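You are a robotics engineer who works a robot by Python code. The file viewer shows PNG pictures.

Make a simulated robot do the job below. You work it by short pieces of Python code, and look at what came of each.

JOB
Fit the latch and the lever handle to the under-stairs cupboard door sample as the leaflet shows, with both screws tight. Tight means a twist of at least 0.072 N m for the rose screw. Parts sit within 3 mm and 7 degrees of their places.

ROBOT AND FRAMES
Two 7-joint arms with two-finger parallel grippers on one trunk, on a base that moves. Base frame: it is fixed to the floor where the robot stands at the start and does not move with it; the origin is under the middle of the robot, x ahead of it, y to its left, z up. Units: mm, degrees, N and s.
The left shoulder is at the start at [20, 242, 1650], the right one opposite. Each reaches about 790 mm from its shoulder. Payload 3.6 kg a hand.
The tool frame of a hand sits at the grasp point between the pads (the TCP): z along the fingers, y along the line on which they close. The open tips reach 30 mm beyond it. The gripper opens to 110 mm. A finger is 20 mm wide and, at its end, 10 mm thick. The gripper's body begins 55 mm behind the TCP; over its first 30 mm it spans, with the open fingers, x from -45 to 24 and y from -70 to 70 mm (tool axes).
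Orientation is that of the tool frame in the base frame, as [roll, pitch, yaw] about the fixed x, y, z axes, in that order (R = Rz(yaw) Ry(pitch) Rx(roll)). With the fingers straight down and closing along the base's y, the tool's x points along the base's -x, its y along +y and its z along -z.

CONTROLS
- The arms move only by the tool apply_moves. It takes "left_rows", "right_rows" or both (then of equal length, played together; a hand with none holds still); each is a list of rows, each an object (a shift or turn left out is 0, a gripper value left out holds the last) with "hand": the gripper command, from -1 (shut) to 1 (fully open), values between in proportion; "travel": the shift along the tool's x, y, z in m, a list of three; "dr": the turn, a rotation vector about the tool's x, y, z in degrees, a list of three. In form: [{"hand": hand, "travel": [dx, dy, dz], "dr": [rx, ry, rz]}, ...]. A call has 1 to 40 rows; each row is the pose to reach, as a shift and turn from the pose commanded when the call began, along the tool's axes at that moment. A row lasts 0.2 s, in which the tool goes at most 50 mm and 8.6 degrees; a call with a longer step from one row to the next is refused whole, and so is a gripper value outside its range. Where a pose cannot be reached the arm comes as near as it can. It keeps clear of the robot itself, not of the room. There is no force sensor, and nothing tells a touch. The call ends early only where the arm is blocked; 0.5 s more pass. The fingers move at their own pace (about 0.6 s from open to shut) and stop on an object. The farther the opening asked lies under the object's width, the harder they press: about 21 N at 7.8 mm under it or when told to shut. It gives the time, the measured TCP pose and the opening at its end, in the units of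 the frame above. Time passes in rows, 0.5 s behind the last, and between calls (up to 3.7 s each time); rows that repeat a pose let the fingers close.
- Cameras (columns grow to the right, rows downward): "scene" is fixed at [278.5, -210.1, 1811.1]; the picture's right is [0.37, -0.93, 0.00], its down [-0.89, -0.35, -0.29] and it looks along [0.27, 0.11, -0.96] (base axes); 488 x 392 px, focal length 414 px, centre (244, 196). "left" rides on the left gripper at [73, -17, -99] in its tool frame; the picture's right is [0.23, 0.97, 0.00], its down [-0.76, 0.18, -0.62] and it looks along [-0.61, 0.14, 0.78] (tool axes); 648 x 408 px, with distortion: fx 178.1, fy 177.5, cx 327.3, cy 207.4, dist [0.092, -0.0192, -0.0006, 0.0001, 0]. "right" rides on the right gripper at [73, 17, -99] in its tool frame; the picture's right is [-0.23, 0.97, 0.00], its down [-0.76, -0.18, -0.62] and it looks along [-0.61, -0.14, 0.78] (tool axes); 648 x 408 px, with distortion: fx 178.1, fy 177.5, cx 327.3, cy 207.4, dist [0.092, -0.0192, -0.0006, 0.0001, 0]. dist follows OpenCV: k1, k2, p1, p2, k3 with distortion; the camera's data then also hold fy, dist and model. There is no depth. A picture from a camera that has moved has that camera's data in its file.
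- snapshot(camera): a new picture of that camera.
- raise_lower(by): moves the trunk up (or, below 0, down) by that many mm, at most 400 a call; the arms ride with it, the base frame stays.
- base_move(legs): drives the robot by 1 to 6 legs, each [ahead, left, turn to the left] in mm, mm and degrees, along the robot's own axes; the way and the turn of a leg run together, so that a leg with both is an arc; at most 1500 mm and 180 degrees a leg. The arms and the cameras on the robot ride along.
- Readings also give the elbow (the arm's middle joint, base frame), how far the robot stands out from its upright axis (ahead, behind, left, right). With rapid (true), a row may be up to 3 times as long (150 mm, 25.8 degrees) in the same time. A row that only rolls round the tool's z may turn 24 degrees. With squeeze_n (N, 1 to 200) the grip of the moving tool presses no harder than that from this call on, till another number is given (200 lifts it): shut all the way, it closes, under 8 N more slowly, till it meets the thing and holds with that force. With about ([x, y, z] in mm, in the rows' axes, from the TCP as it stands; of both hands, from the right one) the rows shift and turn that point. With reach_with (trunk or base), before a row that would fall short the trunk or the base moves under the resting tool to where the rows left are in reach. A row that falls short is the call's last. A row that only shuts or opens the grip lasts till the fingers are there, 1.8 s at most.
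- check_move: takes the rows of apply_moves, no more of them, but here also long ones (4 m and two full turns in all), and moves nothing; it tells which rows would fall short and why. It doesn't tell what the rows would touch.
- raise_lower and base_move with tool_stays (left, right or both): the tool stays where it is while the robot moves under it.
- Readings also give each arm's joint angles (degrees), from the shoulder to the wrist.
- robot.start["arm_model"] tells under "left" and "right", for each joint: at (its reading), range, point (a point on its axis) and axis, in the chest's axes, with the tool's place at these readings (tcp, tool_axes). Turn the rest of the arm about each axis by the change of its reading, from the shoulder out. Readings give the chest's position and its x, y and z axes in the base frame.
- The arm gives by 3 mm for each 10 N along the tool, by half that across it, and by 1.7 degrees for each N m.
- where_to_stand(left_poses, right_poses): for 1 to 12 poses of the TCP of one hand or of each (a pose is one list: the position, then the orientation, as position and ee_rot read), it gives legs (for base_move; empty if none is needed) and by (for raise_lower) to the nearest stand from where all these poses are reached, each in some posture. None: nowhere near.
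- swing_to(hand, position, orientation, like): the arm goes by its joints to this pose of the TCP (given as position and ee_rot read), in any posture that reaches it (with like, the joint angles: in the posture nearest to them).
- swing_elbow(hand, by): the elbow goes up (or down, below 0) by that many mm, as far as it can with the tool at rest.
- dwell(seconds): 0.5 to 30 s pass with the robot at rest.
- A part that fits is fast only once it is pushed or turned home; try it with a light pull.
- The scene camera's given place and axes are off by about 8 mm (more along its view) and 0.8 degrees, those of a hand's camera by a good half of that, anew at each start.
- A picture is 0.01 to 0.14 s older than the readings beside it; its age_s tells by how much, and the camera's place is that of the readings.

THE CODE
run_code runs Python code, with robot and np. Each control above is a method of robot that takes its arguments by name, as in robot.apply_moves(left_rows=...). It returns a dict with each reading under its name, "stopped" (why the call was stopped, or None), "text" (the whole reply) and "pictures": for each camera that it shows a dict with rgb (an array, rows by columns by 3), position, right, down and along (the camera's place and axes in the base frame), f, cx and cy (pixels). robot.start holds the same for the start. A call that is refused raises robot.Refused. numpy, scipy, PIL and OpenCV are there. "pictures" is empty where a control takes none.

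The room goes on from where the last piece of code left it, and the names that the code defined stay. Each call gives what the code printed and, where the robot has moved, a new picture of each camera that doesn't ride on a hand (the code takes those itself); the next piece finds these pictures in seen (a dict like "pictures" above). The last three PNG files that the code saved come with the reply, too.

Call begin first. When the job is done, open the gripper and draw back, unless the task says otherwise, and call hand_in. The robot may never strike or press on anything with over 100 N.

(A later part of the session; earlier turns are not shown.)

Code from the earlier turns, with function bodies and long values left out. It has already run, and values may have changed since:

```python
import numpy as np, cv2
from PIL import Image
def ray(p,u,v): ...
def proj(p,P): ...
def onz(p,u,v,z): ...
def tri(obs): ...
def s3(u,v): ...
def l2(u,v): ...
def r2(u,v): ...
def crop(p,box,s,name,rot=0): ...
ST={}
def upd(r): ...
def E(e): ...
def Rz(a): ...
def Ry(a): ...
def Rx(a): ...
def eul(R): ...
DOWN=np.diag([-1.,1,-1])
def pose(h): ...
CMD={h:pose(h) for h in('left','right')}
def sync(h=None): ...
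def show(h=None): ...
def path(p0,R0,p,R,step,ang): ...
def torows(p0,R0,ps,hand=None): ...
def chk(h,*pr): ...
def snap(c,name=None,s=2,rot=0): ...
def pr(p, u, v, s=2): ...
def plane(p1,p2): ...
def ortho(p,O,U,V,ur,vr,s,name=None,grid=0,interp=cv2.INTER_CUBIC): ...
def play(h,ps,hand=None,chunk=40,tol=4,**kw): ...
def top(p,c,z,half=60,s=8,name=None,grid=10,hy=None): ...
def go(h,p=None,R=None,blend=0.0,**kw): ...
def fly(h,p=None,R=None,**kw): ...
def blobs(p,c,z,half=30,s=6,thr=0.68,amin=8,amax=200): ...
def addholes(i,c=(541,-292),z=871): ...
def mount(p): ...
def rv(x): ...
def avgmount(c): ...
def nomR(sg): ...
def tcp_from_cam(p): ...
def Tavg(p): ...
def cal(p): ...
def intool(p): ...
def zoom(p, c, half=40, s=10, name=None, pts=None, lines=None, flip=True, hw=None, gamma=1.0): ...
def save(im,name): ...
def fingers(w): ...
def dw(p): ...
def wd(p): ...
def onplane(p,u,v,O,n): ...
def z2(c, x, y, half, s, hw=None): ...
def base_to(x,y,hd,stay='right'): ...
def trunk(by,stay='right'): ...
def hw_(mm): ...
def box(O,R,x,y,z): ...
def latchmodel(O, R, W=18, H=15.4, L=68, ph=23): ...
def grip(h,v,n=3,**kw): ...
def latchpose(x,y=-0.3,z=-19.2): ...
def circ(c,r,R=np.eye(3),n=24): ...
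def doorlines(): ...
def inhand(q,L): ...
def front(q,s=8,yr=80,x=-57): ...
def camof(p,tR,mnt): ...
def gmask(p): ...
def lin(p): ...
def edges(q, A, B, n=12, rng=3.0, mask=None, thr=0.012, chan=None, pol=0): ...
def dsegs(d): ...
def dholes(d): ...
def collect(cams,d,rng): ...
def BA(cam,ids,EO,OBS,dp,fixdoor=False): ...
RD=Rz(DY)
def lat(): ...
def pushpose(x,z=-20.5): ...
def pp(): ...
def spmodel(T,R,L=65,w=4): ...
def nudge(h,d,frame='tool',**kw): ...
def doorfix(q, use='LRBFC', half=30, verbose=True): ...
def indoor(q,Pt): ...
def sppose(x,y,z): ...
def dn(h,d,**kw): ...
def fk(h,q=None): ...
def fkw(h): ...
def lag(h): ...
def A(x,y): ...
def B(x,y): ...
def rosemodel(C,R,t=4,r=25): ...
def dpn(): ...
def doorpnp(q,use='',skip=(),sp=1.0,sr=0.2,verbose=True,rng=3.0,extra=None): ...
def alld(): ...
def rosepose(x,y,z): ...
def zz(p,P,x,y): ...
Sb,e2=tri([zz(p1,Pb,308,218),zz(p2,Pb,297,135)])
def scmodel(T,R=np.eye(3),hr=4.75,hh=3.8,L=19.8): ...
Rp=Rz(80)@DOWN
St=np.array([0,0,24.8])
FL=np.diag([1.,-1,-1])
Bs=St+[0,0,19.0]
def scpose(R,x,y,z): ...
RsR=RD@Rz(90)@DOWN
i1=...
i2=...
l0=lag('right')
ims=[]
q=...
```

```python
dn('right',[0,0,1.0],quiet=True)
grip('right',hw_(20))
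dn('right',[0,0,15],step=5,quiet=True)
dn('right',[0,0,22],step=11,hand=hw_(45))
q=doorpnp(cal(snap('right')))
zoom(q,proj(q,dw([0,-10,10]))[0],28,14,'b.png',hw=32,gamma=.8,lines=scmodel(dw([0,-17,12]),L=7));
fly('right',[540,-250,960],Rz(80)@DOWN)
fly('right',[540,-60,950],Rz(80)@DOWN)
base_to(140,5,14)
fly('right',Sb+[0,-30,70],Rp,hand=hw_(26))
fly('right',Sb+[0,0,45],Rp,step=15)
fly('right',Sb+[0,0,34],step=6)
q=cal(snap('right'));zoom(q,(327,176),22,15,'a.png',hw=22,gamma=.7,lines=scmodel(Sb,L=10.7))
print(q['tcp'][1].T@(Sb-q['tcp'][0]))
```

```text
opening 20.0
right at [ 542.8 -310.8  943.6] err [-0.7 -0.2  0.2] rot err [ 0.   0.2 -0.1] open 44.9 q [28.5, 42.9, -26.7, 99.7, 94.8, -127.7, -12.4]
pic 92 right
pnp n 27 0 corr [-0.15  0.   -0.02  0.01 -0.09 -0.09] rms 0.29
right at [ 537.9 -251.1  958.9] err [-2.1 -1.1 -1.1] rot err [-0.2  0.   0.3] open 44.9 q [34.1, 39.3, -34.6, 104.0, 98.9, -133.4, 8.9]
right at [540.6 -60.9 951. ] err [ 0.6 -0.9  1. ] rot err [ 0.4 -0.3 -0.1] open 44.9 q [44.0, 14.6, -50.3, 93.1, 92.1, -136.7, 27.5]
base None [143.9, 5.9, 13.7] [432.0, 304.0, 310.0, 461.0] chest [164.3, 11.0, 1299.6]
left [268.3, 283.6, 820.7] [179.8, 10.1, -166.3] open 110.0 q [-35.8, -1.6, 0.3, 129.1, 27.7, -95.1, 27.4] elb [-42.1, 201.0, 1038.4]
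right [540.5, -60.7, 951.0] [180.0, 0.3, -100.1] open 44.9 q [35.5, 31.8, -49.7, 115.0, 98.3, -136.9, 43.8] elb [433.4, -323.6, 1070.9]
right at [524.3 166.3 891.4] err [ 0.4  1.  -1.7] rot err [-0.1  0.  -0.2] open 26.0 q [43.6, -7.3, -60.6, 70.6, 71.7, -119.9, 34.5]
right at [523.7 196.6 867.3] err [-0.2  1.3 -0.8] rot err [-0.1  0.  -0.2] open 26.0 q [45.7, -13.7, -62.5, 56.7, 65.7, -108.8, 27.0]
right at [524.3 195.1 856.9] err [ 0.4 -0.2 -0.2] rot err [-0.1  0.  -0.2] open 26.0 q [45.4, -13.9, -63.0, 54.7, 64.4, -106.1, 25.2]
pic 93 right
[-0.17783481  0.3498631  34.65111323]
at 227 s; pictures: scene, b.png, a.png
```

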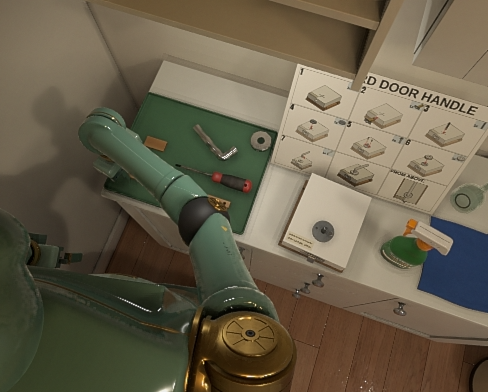

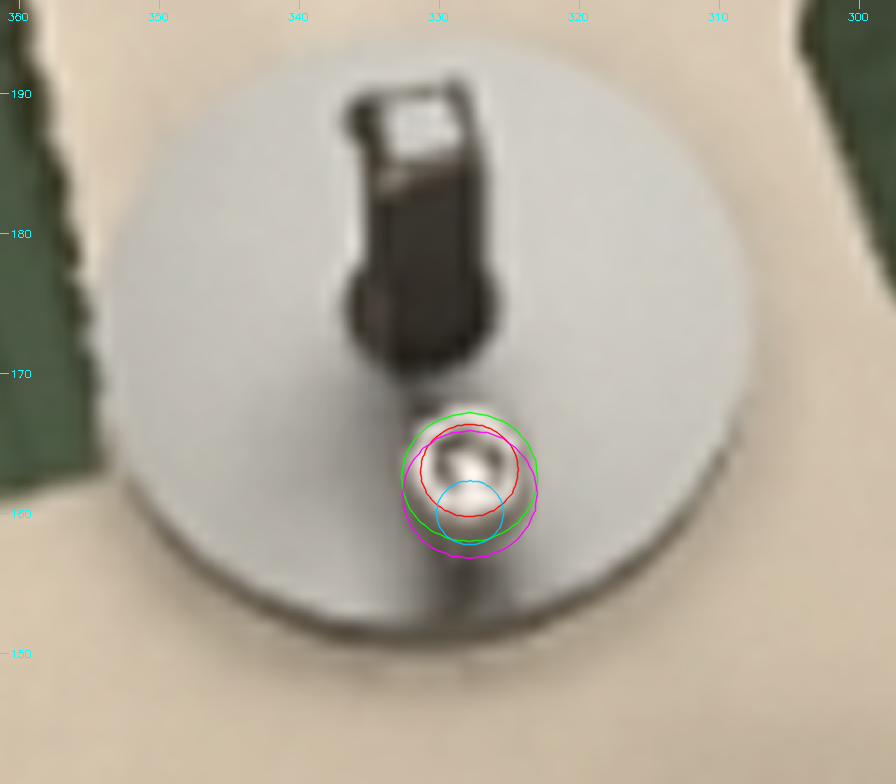

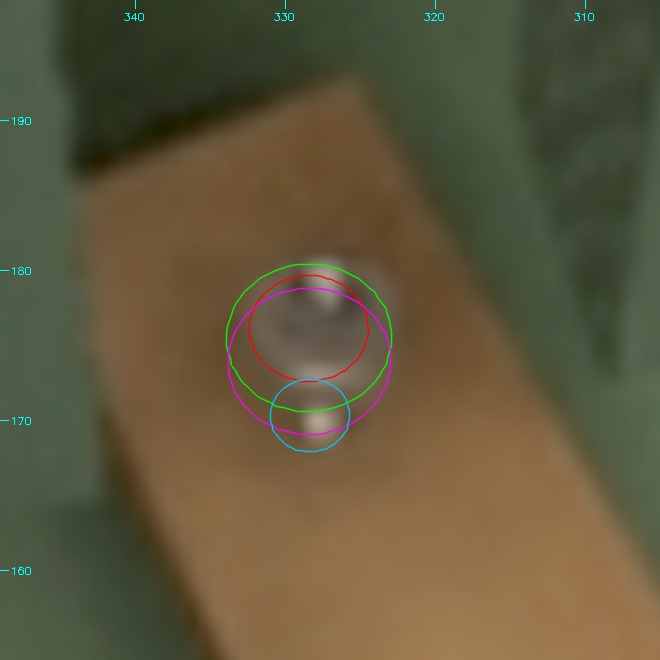

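```python
nudge('right',[-0.4,-0.1,9.7])
q0=cal(snap('right'));print(q0['tcp'][1].T@(Sb-q0['tcp'][0]))
grip('right',-1,n=4)
q1=snap('right')
nudge('right',[0,0,14],'w',step=3)
nudge('right',[0,0,30],'w',step=15)
q2=snap('right')
save(np.hstack([zoom(intool(q['id']),(327,176),20,12,hw=18,gamma=.6,lines=scmodel(St,FL,L=19)) for q in(q0,q1,q2)]),'a.png')
```

```text
right at [524.2 195.5 849.8] err [ 0.1 -0.2  2.4] rot err [-0.1  0.  -0.2] open 26.0 q [45.4, -14.5, -63.5, 52.3, 63.2, -103.4, 23.5]
pic 94 right
[ 0.22512697  1.04352055 26.1708058 ]
opening 7.9
pic 95 right
right at [523.9 194.9 863.8] err [-0.2 -0.8  2.4] rot err [0.  0.  0.4] open 7.9 q [45.4, -13.8, -62.6, 55.8, 64.9, -107.5, 25.6]
right at [524.9 195.  893.4] err [ 0.8 -0.7  2. ] rot err [0.  0.  0.4] open 7.9 q [45.9, -12.9, -60.5, 61.8, 68.8, -115.9, 30.9]
pic 96 right
at 232 s; pictures: scene, a.png
```

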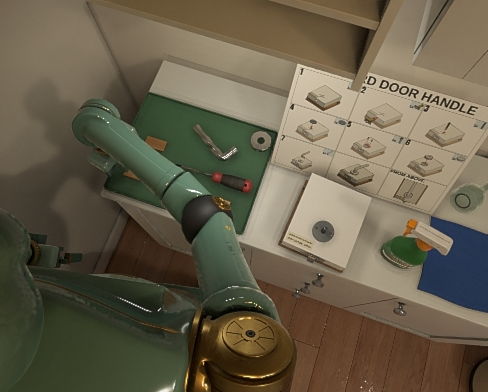

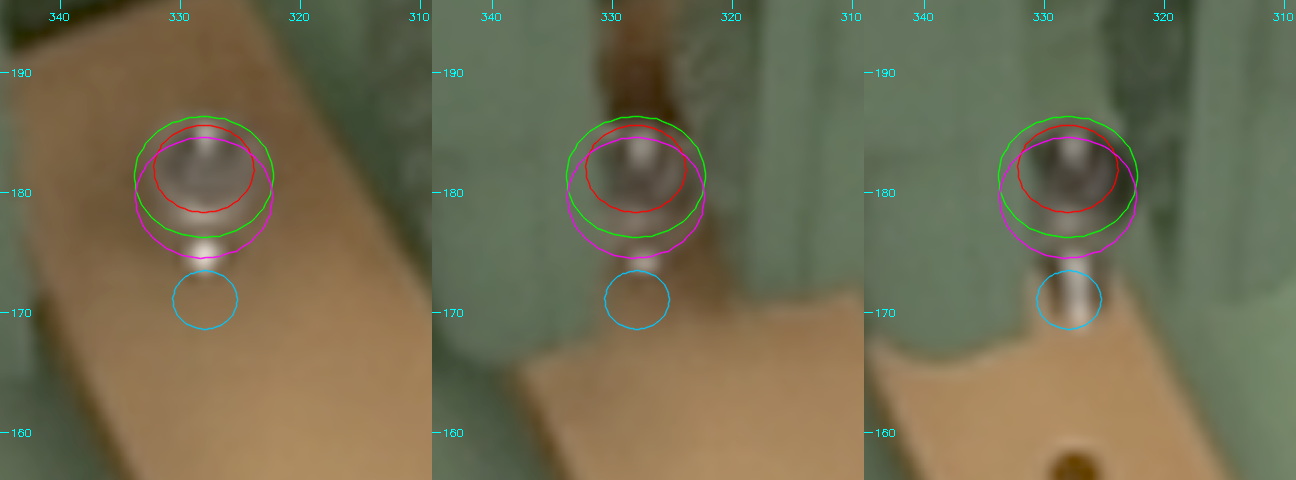

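```python
St=np.array([0,0,25.4]);Bs=St+[0,0,19.0]
fly('right',[535,60,930],Rz(70)@DOWN)
fly('right',[540,-60,950],Rz(30)@DOWN)
base_to(85,0,2)
RsL=RD@Rz(-76)@DOWN
fly('right',[540,-230,960],Rz(-30)@DOWN)
fly('right',scpose(RsL,0,20,45),RsL);show('right')
fly('right',scpose(RsL,0,17,22),step=10)
q=doorpnp(cal(snap('right')));print(indoor(q,Bs).round(2))
i1=zoom(q,(327,165),25,14,hw=25,gamma=.7,lines=rosemodel(dw([0,0,5]),RD@Rz(90),t=5)[2:]+inhand(q,scmodel(St,FL,L=19))[3:])
go('right',scpose(RsL,0,17,10),step=4)
q=doorpnp(cal(snap('right')));print(indoor(q,Bs).round(2))
i2=zoom(q,(327,165),25,14,hw=25,gamma=.7,lines=rosemodel(dw([0,0,5]),RD@Rz(90),t=5)[2:]+inhand(q,scmodel(St,FL,L=19))[3:])
save(np.hstack([i1,i2]),'a.png')
```

```text
right at [534.6  58.6 929. ] err [-0.4 -1.4 -1. ] rot err [ 0.3 -0.   0.4] open 7.9 q [38.3, 10.2, -53.8, 97.3, 88.1, -138.7, 55.2]
right at [539.3 -59.1 950.5] err [-0.7  0.9  0.5] rot err [ 0.1 -0.3 -0.3] open 7.9 q [34.7, 31.0, -48.8, 115.2, 98.5, -138.8, 95.0]
base None [81.6, -3.5, 2.4] [509.0, 304.0, 309.0, 355.0] chest [106.9, -0.4, 1299.3]
left [263.1, 246.5, 820.3] [179.9, 10.2, -178.0] open 110.0 q [-35.8, -1.6, 0.3, 129.1, 27.7, -95.1, 27.4] elb [-59.0, 225.2, 1038.4]
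right [539.8, -57.8, 949.2] [-179.9, 0.0, -150.3] open 7.9 q [44.9, 11.5, -49.5, 88.8, 90.3, -136.9, 75.1] elb [356.2, -272.8, 1077.8]
right at [ 539.2 -231.6  961.5] err [-0.8 -1.6  1.5] rot err [ 0.1  0.  -0.2] open 7.9 q [39.3, 36.2, -39.9, 100.6, 98.7, -132.3, 120.6]
right at [ 545.1 -274.4  959. ] err [ 0.7 -0.8 -0. ] rot err [-0.1 -0.   0.2] open 7.9 q [38.4, 41.1, -38.1, 98.6, 97.8, -127.5, 160.4]
right [545.1, -274.4, 959.0] [-180.0, 0.1, 102.0] open 7.9 q [38.4, 41.1, -38.1, 98.6, 97.8, -127.5, 160.4] elb [303.6, -425.6, 1108.6]
right at [ 544.4 -275.8  936.5] err [0.1 0.8 0.5] rot err [-0.1 -0.   0.3] open 7.9 q [36.0, 39.9, -37.4, 96.2, 92.9, -123.6, 155.8]
pic 97 right
pnp n 59 0 corr [ 0.   -0.7   0.01 -0.1   0.09 -0.22] rms 0.53
[ 1.06 17.78 22.31]
right at [ 544.6 -274.7  923.9] err [ 0.3  1.9 -0.1] rot err [-0.1 -0.   0.3] open 7.9 q [34.9, 39.1, -37.3, 94.9, 90.3, -121.5, 153.7]
pic 98 right
pnp n 57 0 corr [-0.25 -1.55  0.39 -0.07 -0.   -0.24] rms 0.54
[ 0.79 17.38 10.27]
at 243 s; pictures: scene, a.png
```

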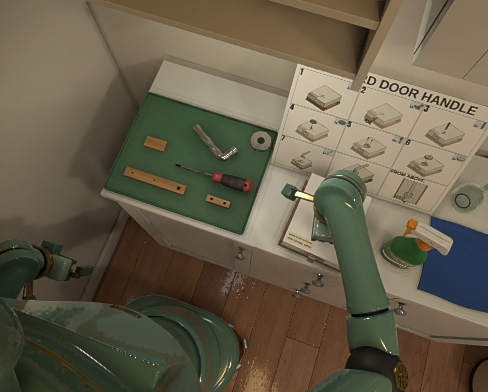

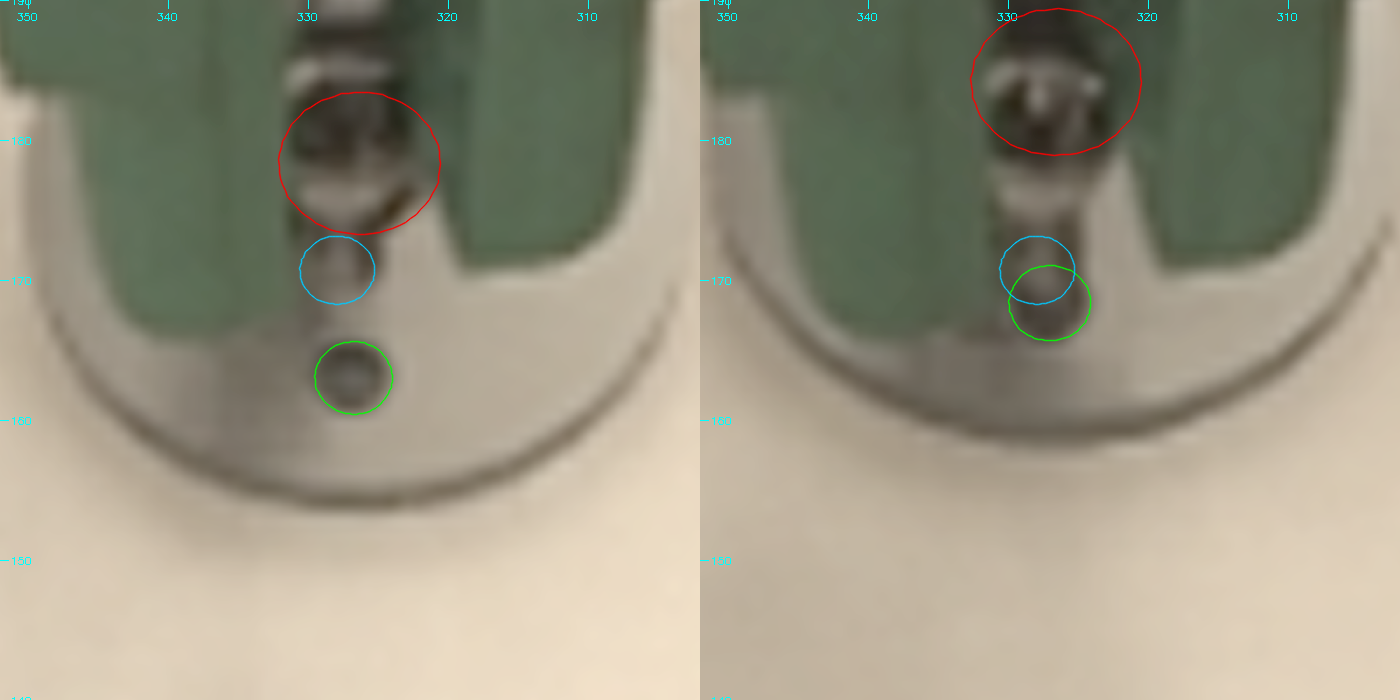

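```python
dn('right',[-0.6,-0.45,-2],step=1,quiet=True);l0=lag('right');ims=[];z0=None
for k in range(8):
    dn('right',[0,0,-2],step=1,quiet=True,tol=8)
    q=doorpnp(cal(snap('right')),'',verbose=False);d=lag('right')-l0;zc=indoor({'tcp':CMD['right']},Bs);za=indoor(q,Bs);print(za.round(2),'cmd',zc.round(1),'lag',d.round(1))
    ims.append(zoom(q,(327,177),15,11,hw=15,gamma=.7))
    if za[2]-zc[2]>1.5 and d[2]>1.0:break
while len(ims)%4:ims.append(ims[0]*0)
save(np.vstack([np.hstack(ims[i:i+4]) for i in range(0,len(ims),4)]),'a.png')
```

```text
pic 99 right
[ 0.74 17.14  6.43] cmd [-0.6 16.5  6. ] lag [0.3 1.3 0. ]
pic 100 right
[ 0.26 16.86  4.1 ] cmd [-0.6 16.5  4. ] lag [-0.4  0.4 -0.8]
pic 101 right
[ 0.48 16.76  2.62] cmd [-0.6 16.5  2. ] lag [-0.3  0.2 -0.3]
pic 102 right
[ 0.47 17.55  0.07] cmd [-0.6 16.5  0. ] lag [ 0.2  1.5 -0.2]
pic 103 right
[ 0.18 17.29 -1.67] cmd [-0.6 16.5 -2. ] lag [-0.3  1.1  0.1]
pic 104 right
[ 0.46 17.32 -4.02] cmd [-0.6 16.5 -4. ] lag [ 0.3  1.2 -0.1]
pic 105 right
[ 0.24 17.48 -5.44] cmd [-0.6 16.5 -6. ] lag [0.4 1.3 0.4]
pic 106 right
[ 0.26 17.47 -5.43] cmd [-0.6 16.5 -8. ] lag [0.8 0.8 2.2]
at 249 s; pictures: scene, a.png
```

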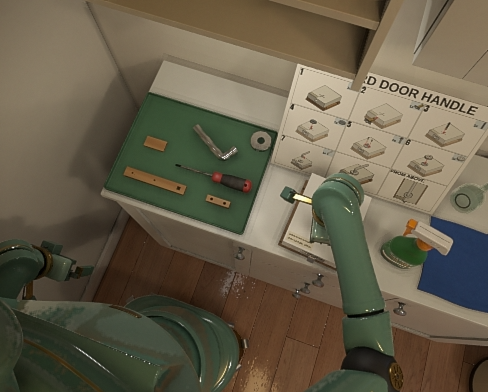

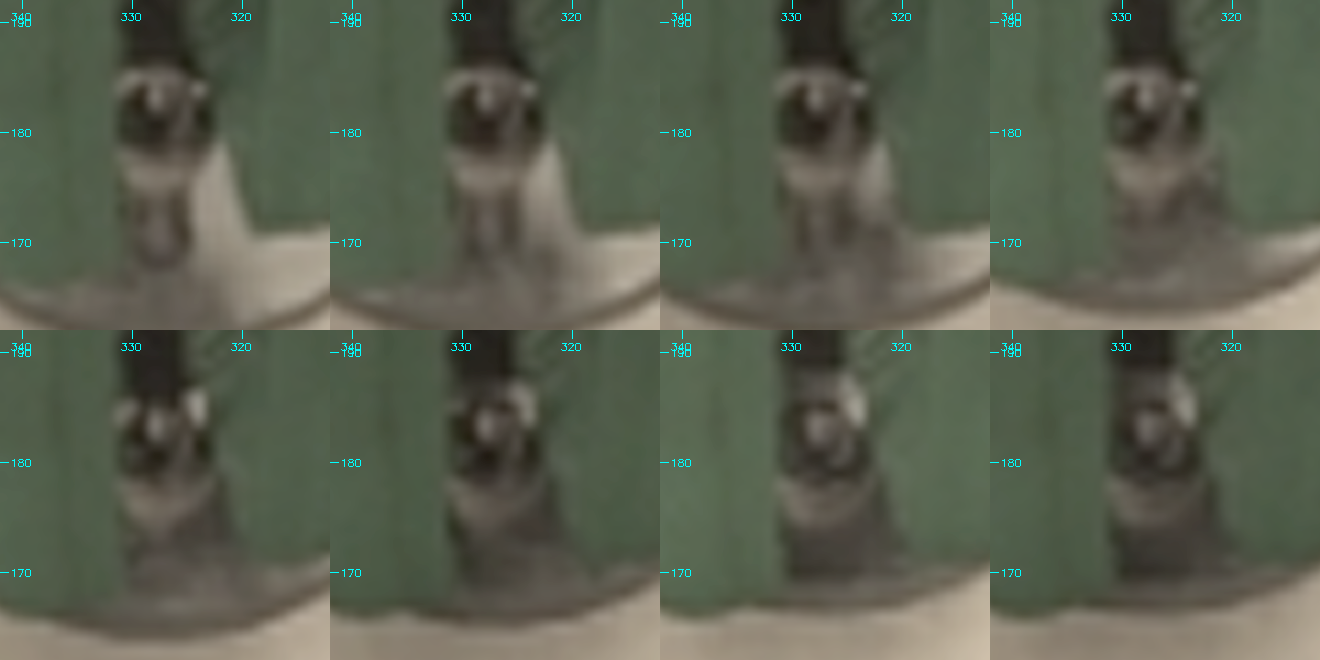

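```python
dn('right',[0,0,2.0],quiet=True)
grip('right',hw_(20))
dn('right',[0,0,15],step=5,quiet=True)
dn('right',[0,0,30],step=11,hand=1)
fly('right',dw([0,0,85]),RD@DOWN)
Rlow=RD@Ry(-55)@DOWN
fly('right',dw([10,-15,75]),Rlow);show('right')
fly('right',dw([20,-15,45]),Rlow,step=10)
q=doorpnp(cal(snap('right')));print('cam',wd(q['position']))
def sideview(q,name=None,s=22,lines=True):
    im=ortho(q,dw([0,0,0]),-RD[:,1],[0,0,-1],(-30,30),(-34,8),s).copy();im=(255*(im/255.)**0.8).astype(np.uint8)
    for z in range(0,32,2):
        v=int(round((34-z)*s));cv2.line(im,(0,v),(14,v),(0,0,255),1);cv2.putText(im,str(z),(16,v+4),0,0.4,(0,0,255),1)
        for y in(-17,17):
            if z<16:
                u=int((30-y)*s);cv2.line(im,(u-int(6.5*s),v),(u-int(5.5*s),v),(255,0,0),1);cv2.line(im,(u+int(6.5*s),v),(u+int(5.5*s),v),(255,0,0),1)
    if name:save(im,name)
    return im
sideview(q,'a.png');QS0=q
Image.fromarray(q['rgb'][::-1,::-1]).resize((1296,816),Image.BICUBIC).save('b.png')
```

```text
opening 20.0
right at [ 544.9 -275.3  953.5] err [1.2 1.7 0.5] rot err [-0.1 -0.1  0. ] open 109.9 q [37.2, 41.0, -37.3, 98.2, 96.3, -126.3, 159.0]
right at [ 544.3 -294.3  955.2] err [ 0.7 -0.7  0.6] rot err [ 0.3 -0.   0. ] open 109.9 q [34.7, 41.2, -32.5, 97.8, 96.7, -128.3, 80.4]
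right at [ 552.4 -309.8  944.4] err [-0.7 -0.9 -0.2] rot err [0.1 0.1 0.1] open 109.9 q [-3.3, 41.8, -16.8, 117.3, 15.8, -58.7, 62.5]
right [552.4, -309.8, 944.4] [179.9, 54.9, 177.8] open 109.9 q [-3.3, 41.8, -16.8, 117.3, 15.8, -58.7, 62.5] elb [140.9, -442.1, 1058.6]
right at [ 562.4 -308.7  914.7] err [-0.6  0.6  0.1] rot err [ 0.1 -0.   0.1] open 109.9 q [-1.6, 39.1, -18.8, 110.6, 11.7, -53.1, 60.9]
pic 107 right
pnp n 52 0 corr [-0.48  0.55 -0.17  0.31 -0.09  0.14] rms 0.83
cam [-105.54558841    0.54761222   43.01767185]
at 259 s; pictures: scene, a.png, b.png
```

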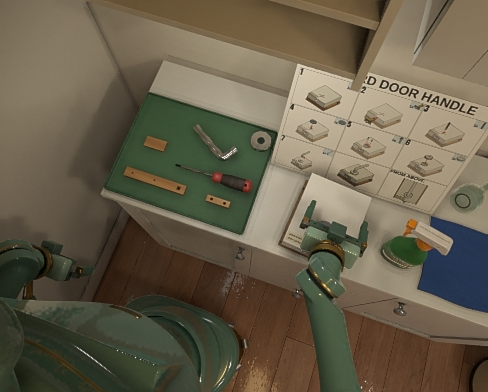

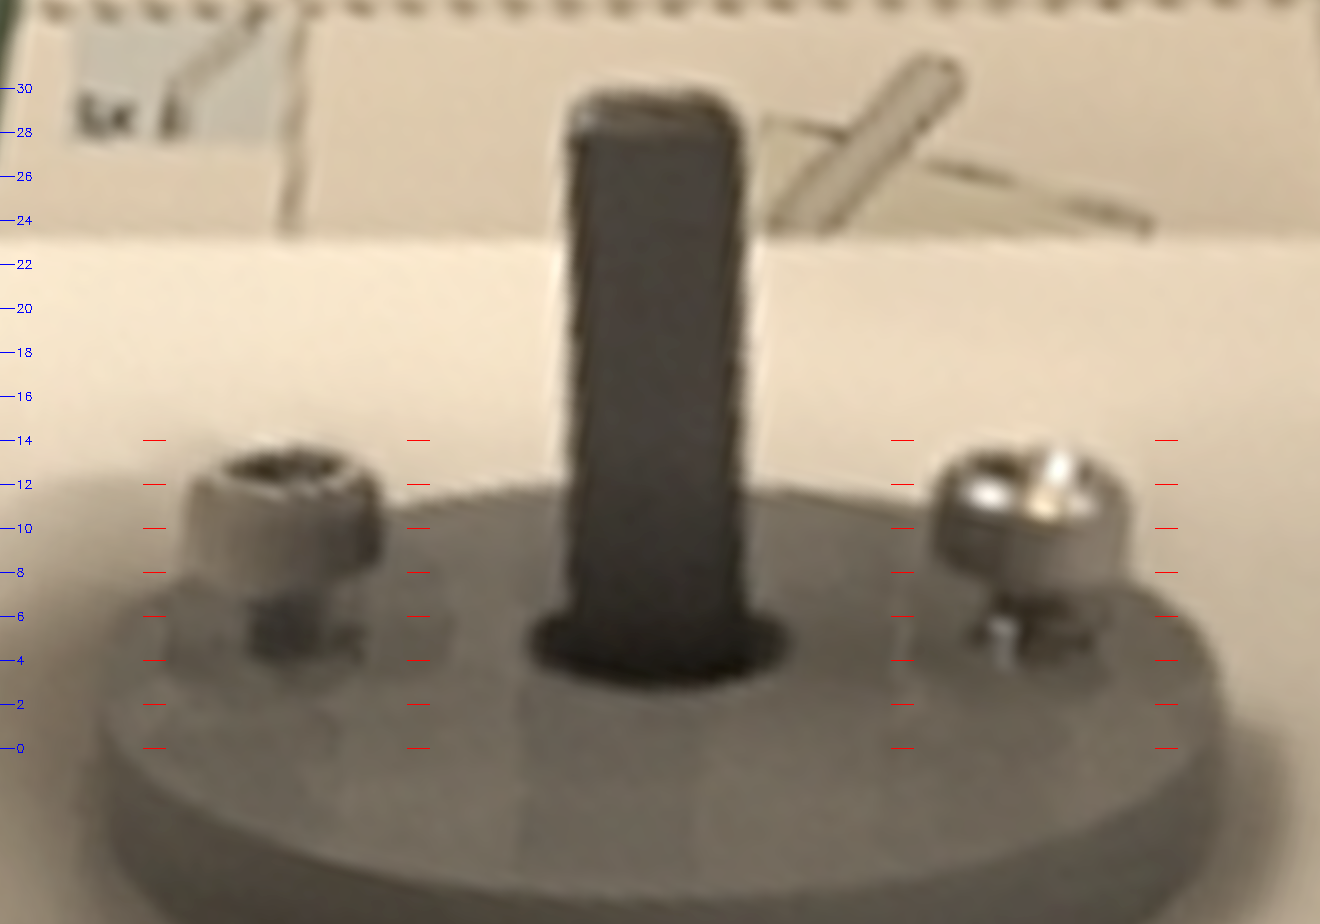

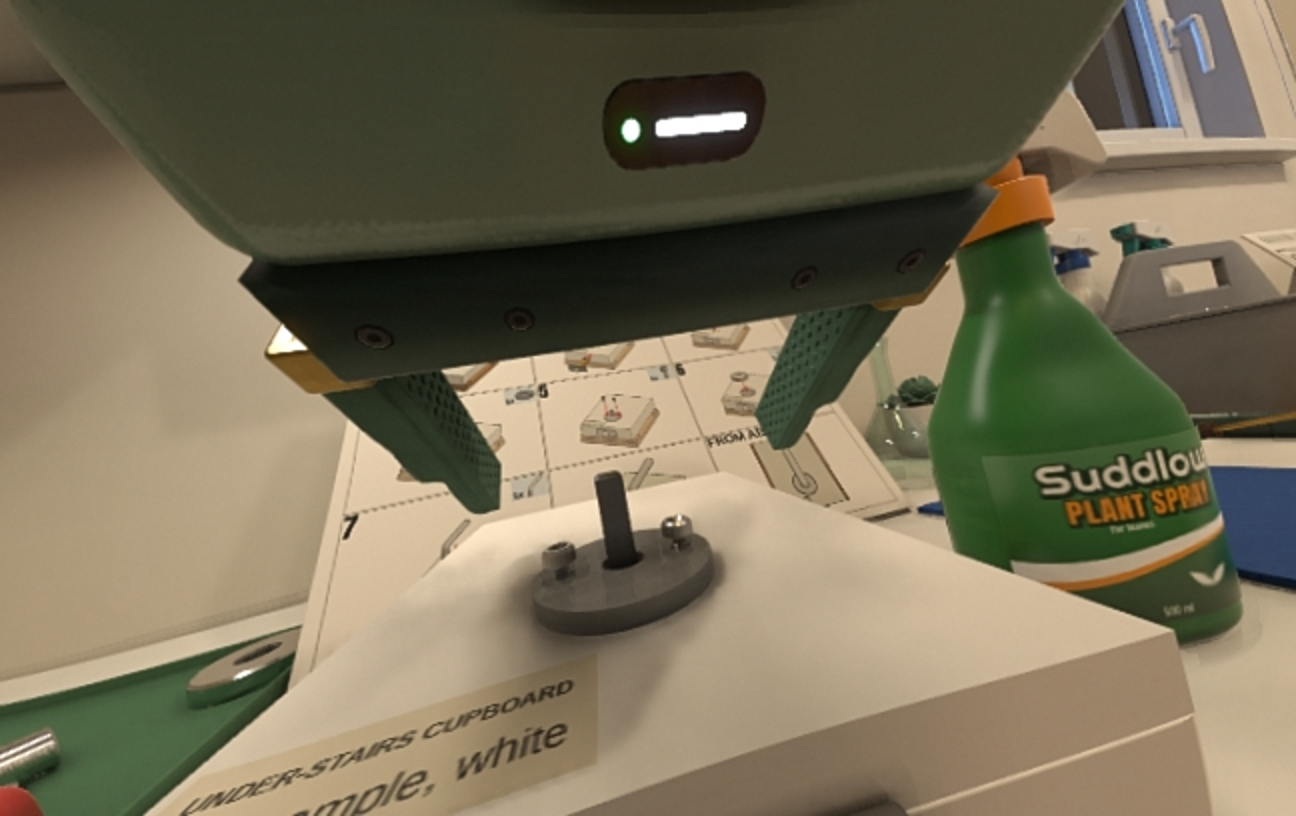

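```python
fly('right',dw([0,0,110]),RD@Ry(-30)@DOWN)
fly('right',[600,-90,950],Rz(0)@Ry(-10)@DOWN)
fly('right',[630,-40,900],Rz(0)@Ry(-5)@DOWN);show('right')
p1=cal(snap('right'))
fly('right',[590,-30,900],Rz(0)@Ry(-25)@DOWN)
p2=cal(snap('right'))
i1=top(p1,[595,0],819,40,5.5,hy=125);i2=top(p2,[595,0],819,40,5.5,hy=125)
save(np.vstack([i1,i2]),'a.png');print(p1['position'],p2['position'])
Image.fromarray(p1['rgb'][::-1,::-1]).resize((1296,816),Image.BICUBIC).save('b.png')
```

```text
right at [ 542.4 -293.4  979. ] err [-1.2  0.2 -0.6] rot err [-0.  -0.3 -0.1] open 109.9 q [13.5, 42.5, -18.4, 120.1, 59.4, -102.0, 68.7]
right at [601.3 -87.7 949.9] err [ 1.3  2.3 -0.1] rot err [-0.1 -0.   0.2] open 109.9 q [41.5, 8.3, -37.5, 83.9, 67.8, -127.1, 83.7]
right at [629.8 -39.9 898.9] err [-0.2  0.1 -1.1] rot err [-0.4  0.2 -0. ] open 109.9 q [49.9, -1.8, -41.8, 55.4, 59.6, -109.2, 72.0]
right [629.8, -39.9, 898.9] [-179.6, 4.8, 180.0] open 109.9 q [49.9, -1.8, -41.8, 55.4, 59.6, -109.2, 72.0] elb [373.9, -199.3, 1097.9]
pic 108 right
right at [591.5 -32.1 901. ] err [ 1.5 -2.1  1. ] rot err [ 0.1 -0.  -0.3] open 109.9 q [36.1, 6.8, -49.9, 84.5, 41.3, -102.3, 82.6]
pic 109 right
[549.31886217 -24.90481822 993.80245368] [482.14351043 -16.16569086 961.73513339]
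at 264 s; pictures: scene, a.png, b.png
```

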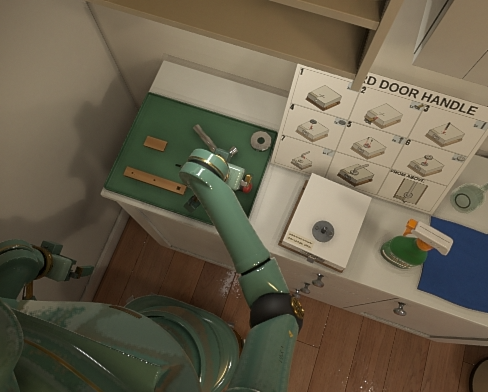

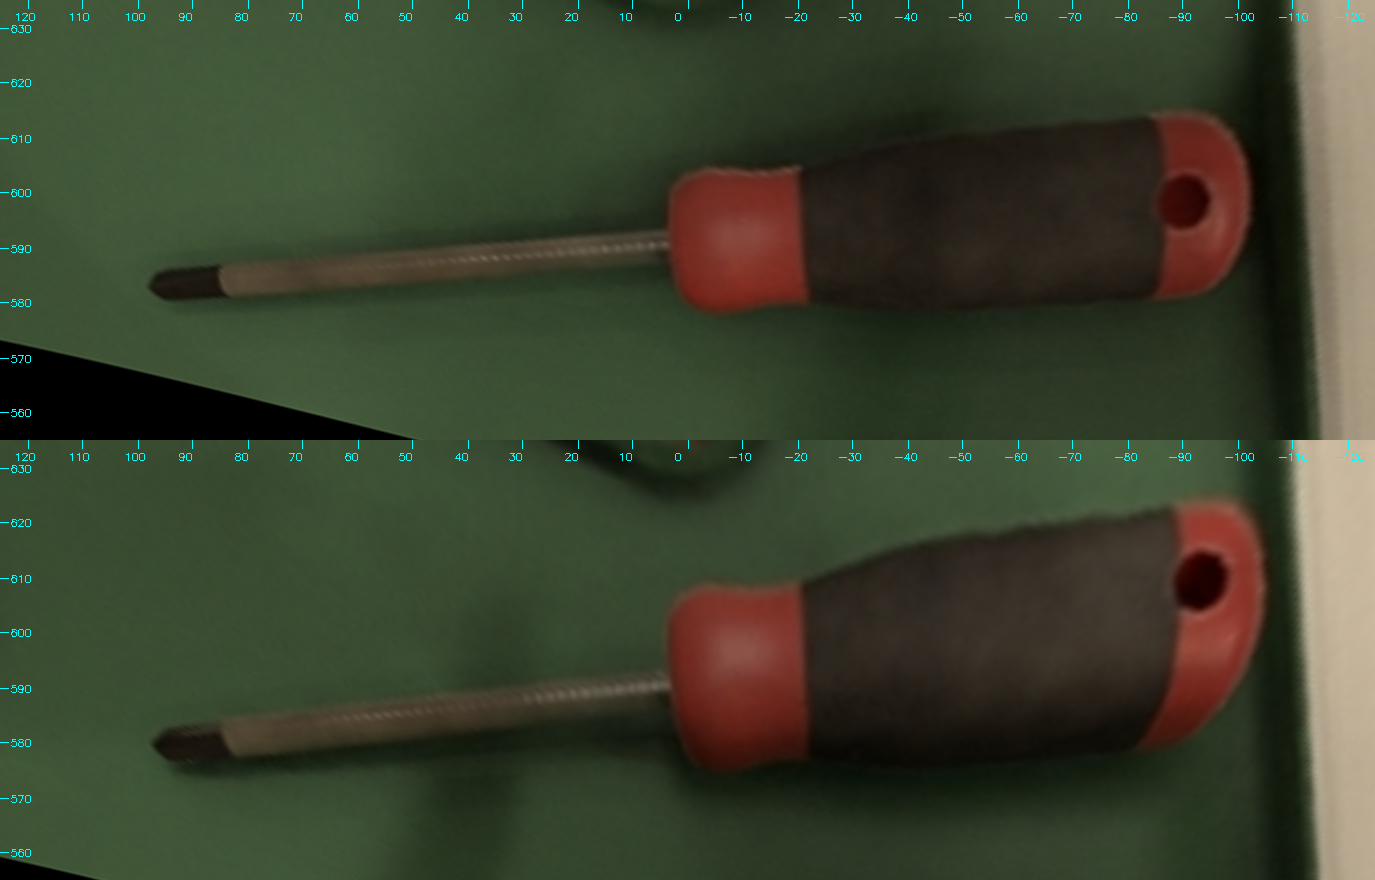

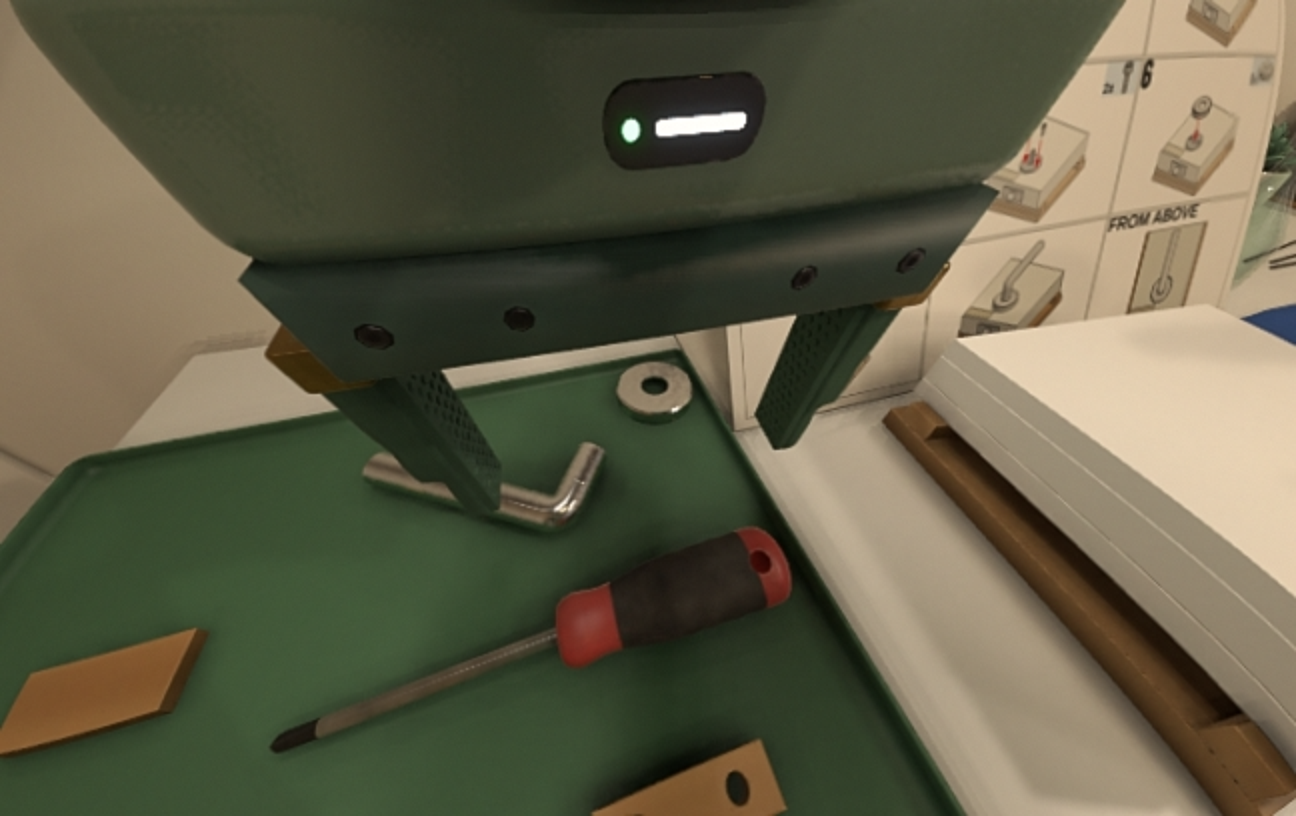

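```python
def tp_(p,u,v):return (p,*proj(p,[595+40-v/5.5,125-u/5.5,819])[0])
TipW,e1=tri([tp_(p1,149,286),tp_(p2,152,744-440)]);J,e2=tri([tp_(p1,668,244),tp_(p2,668,685-440)]);print(TipW,e1,J,e2)
Bt_,e3=tri([tp_(p1,1185,(112+297)/2),tp_(p2,1185,(500+745)/2-440)]);print(Bt_,e3)
print(tri([tp_(p1,1000,(128+306)/2),tp_(p2,1000,(527+763)/2-440)]))
ax=(J-TipW)/np.linalg.norm(J-TipW);print(ax,np.linalg.norm(J-TipW))
```

```text
[584.3 102.6 812.3] [np.float64(0.0), np.float64(0.0)] [590.7   3.6 818.7] [np.float64(0.0), np.float64(0.0)]
[596.  -87.3 826. ] [np.float64(0.5), np.float64(0.5)]
(array([594.5, -55.9, 822.9]), [np.float64(0.2), np.float64(0.2)])
[ 0.06437798 -0.99584685  0.06437798] 99.4128764295652
at 264 s; pictures: none, as the robot has not moved
```

```python
DRV0=dict(tip=np.array([584.5,103.5,811.]),J=np.array([590.7,3.6,817.]))
fly('right',[520,-250,1030],Rz(45)@Ry(-35)@DOWN);show('right')
base_to(105,-60,0)
chk('left',([340,170,930],Ry(-30)@DOWN),([450,120,980],Rz(-30)@Ry(-30)@DOWN),([590,-5,900],Rz(-86.4)@Ry(-25)@DOWN),([592,-1,835],Rz(-86.4)@Ry(-25)@DOWN))
```

```text
right at [ 520.9 -250.1 1029.6] err [ 0.9 -0.1 -0.4] rot err [ 0.   0.2 -0.1] open 109.9 q [23.1, 63.6, -29.5, 122.9, 85.4, -72.8, 20.0]
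right [520.9, -250.1, 1029.6] [179.8, 34.9, -135.2] open 109.9 q [23.1, 63.6, -29.5, 122.9, 85.4, -72.8, 20.0] elb [222.9, -508.6, 1158.8]
base None [104.8, -55.4, -0.1] [479.0, 286.0, 310.0, 557.0] chest [130.4, -56.3, 1299.0]
left [295.5, 181.3, 820.4] [179.7, 10.1, 179.7] open 110.0 q [-35.8, -1.6, 0.3, 129.2, 27.7, -95.2, 27.4] elb [-24.9, 177.3, 1040.3]
right [520.8, -250.2, 1030.1] [179.9, 35.1, -135.3] open 109.9 q [29.3, 53.4, -37.6, 128.0, 78.4, -83.0, 33.1] elb [255.8, -541.2, 1127.0]
left hand would fall short: row 1, 2 (row 1: joint 4 at its end (1 is at the shoulder); short by 28.0 mm and 5.0 degrees; another posture of the arm reaches the last pose; with reach_with the robot looks for a place from which the rows are in reach)
at 269 s; pictures: scene
```

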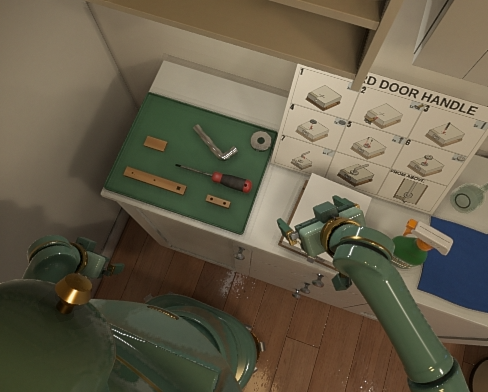

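```python
ad=np.array([0.064,-0.996,0.05]);ad/=np.linalg.norm(ad)   # tip -> butt
yawd=np.degrees(np.arctan2(ad[1],ad[0]));RLp=Rz(yawd)@Ry(-25)@DOWN
GLc=DRV0['J']+13*ad;GL=GLc-21.5*RLp[:,2];print(yawd,GLc,GL,GL+30*RLp[:,2])
chk('left',([390,170,880],Ry(-12)@DOWN),([480,130,930],Rz(-30)@Ry(-20)@DOWN),(GL+[0,0,60],RLp),(GL,RLp))
fly('left',[390,170,880],Ry(-12)@DOWN);show('left')
fly('left',[480,130,930],Rz(-30)@Ry(-20)@DOWN,hand=hw_(50));show('left');print(ST['stands out'])
fly('left',GL+[0,0,60],RLp);show('left');print(ST['stands out'])
q=cal(snap('left'))
def drvmodel(J,a,L=100):
    a=np.array(a);u=np.cross(a,[0,0.1,1.]);u/=np.linalg.norm(u);R=np.stack([u,np.cross(a,u),a],1)
    return [[J-a*L,J+a*105]]+[circ(J+a*s_,r,R) for s_,r in[(0,3),(7,12.7),(23,12),(50,15),(90,16.3)]]
zoom(q,(327,150),90,5,'a.png',hw=110,gamma=.7,lines=drvmodel(DRV0['J'],ad)+inhand(q,fingers(50)));
```

```text
-86.3233981132111 [591.53257801  -9.35699528 817.65045157] [ 5.90949921e+02 -2.89403254e-01  8.37136069e+02] [591.76293059 -12.94185724 809.94683538]
every row is in reach
left at [389.6 170.6 880.6] err [-0.4  0.6  0.6] rot err [ 0.   0.  -0.2] open 110.0 q [-16.7, -3.2, -0.9, 130.2, 38.2, -120.9, 40.0]
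left [389.6, 170.6, 880.6] [180.0, 12.0, 179.8] open 110.0 q [-16.7, -3.2, -0.9, 130.2, 38.2, -120.9, 40.0] elb [69.3, 168.0, 996.3]
left at [481.4 130.3 931.1] err [1.4 0.3 1.1] rot err [-0.   0.1 -0. ] open 50.2 q [0.9, 0.3, -4.1, 124.0, 55.4, -129.1, 24.1]
left [481.4, 130.3, 931.1] [-179.9, 19.9, 150.0] open 50.2 q [0.9, 0.3, -4.1, 124.0, 55.4, -129.1, 24.1] elb [163.8, 184.7, 986.6]
[479.0, 286.0, 295.0, 558.0]
left at [ 5.904e+02 -2.000e-01  8.969e+02] err [-0.5  0.1 -0.2] rot err [-0.2 -0.1  0.2] open 50.2 q [30.1, 0.2, -19.8, 78.5, 68.8, -112.8, -26.0]
left [590.4, -0.2, 896.9] [179.9, 25.2, 93.8] open 50.2 q [30.1, 0.2, -19.8, 78.5, 68.8, -112.8, -26.0] elb [313.3, 175.6, 1031.4]
[540.0, 286.0, 300.0, 558.0]
pic 110 left
at 274 s; pictures: scene, a.png
```

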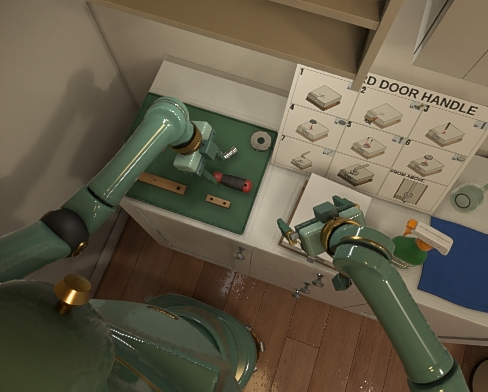

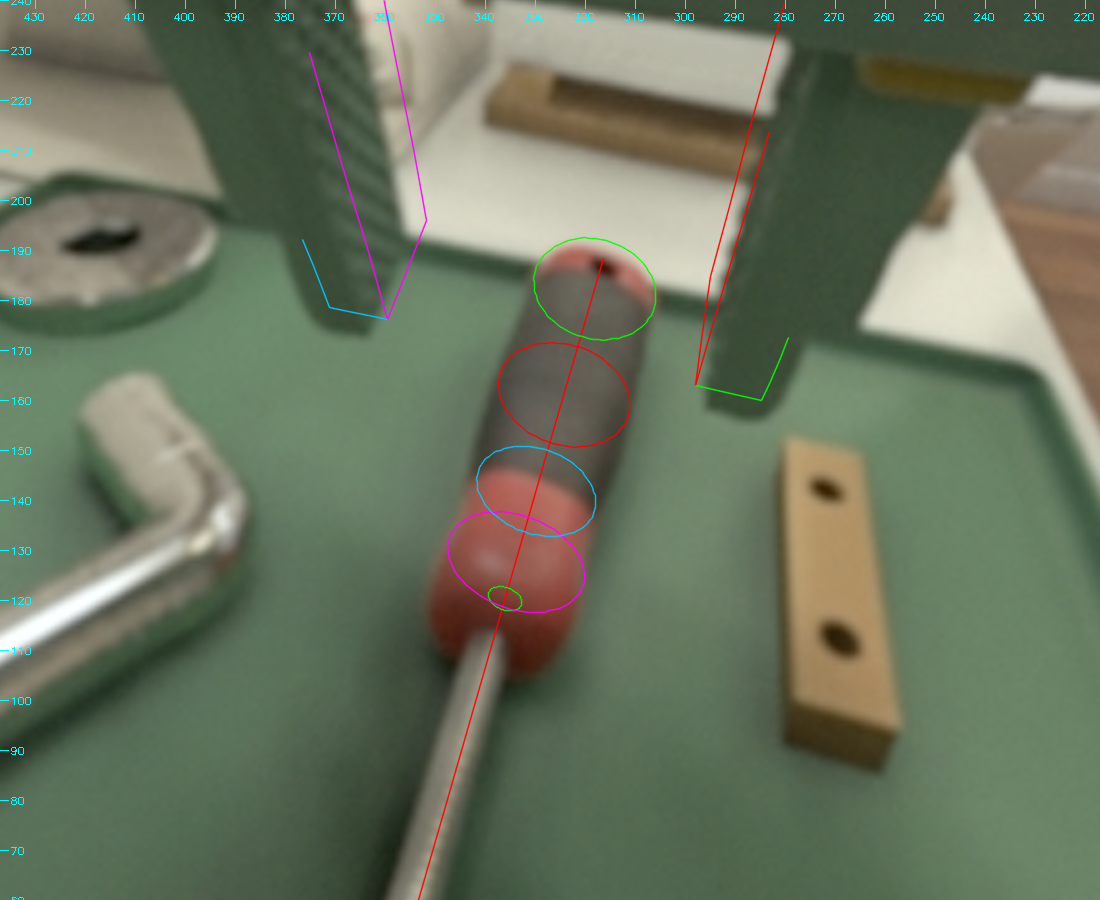

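```python
chk('right',([470,-420,1130],Rz(-10)@Ry(-75)@DOWN))
fly('right',[480,-420,1130],Rz(-10)@Ry(-75)@DOWN);show('right')
calL=[]
for p,R in [([560,-120,960],Rz(-80)@Ry(-35)@DOWN),([550,-230,950],Rz(-80)@Ry(-35)@DOWN),([540,-250,945],Rz(-45)@Ry(-35)@DOWN),([520,-230,935],Rz(-20)@Rx(-20)@Ry(-35)@DOWN),([560,-240,935],Rz(-110)@Rx(15)@Ry(-30)@DOWN),([540,-200,925],Rz(-70)@Ry(-55)@DOWN)]:
    r=fly('left',p,R)
    if r.get('off'):break
    calL.append(snap('left')['id'])
ims=[zoom(cal(i),(327,170),110,2,hw=160,lines=alld()) for i in calL]
while len(ims)%2:ims.append(ims[0]*0)
save(np.vstack([np.hstack(ims[i:i+2]) for i in range(0,len(ims),2)]),'a.png')
```

```text
right hand would fall short: row 1 (row 1: joint 4 at its end (1 is at the shoulder); short by 113.0 mm and 37.0 degrees; the last pose is in reach with the trunk moved by 50.0 mm; with reach_with the robot looks for a place from which the rows are in reach)
OFF/STOPPED None 105.8 35.3 ['right hand out of reach, approached as far as the arm can', "right joints allow a turn about the tool's z of"]
right at [ 502.3 -331.5 1076.5] err [ 22.3  88.5 -53.5] rot err [-6.5 20.8 27.7] open 109.9 q [-3.6, 69.2, -13.6, 143.7, 39.7, -63.1, 60.6]
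right [502.3, -331.5, 1076.5] [-171.8, 53.7, -154.4] open 109.9 q [-3.6, 69.2, -13.6, 143.7, 39.7, -63.1, 60.6] elb [161.1, -587.7, 1180.4]
left at [ 560.2 -119.5  958.9] err [ 0.2  0.5 -1.1] rot err [-0.   0.1 -0.1] open 50.2 q [27.4, -9.9, -25.6, 87.7, 63.9, -109.2, -11.0]
pic 111 left
left at [ 548.8 -231.6  948.9] err [-1.2 -1.6 -1.1] rot err [-0.   0.2 -0.1] open 50.2 q [38.4, -13.9, -45.6, 70.3, 59.4, -87.5, -5.5]
pic 112 left
left at [ 540.1 -250.4  945.9] err [ 0.1 -0.4  0.9] rot err [-0. -0. -0.] open 50.2 q [38.8, -14.1, -61.4, 74.7, 36.3, -83.1, 45.2]
pic 113 left
left at [ 518.1 -229.7  934. ] err [-1.9  0.3 -1. ] rot err [ 0.2 -0.1 -0. ] open 50.2 q [28.4, -10.4, -57.5, 84.7, 27.9, -80.3, 71.3]
pic 114 left
left at [ 561.8 -240.   935.2] err [1.8 0.  0.2] rot err [-0.2  0.2 -0. ] open 50.2 q [56.9, -8.9, -72.0, 58.3, 81.2, -68.6, -37.7]
pic 115 left
left at [ 540.2 -199.4  925.3] err [0.2 0.6 0.3] rot err [-0.1 -0.   0.1] open 50.2 q [36.6, 6.4, -63.4, 83.4, 55.4, -45.8, -2.3]
pic 116 left
at 288 s; pictures: scene, a.png
```

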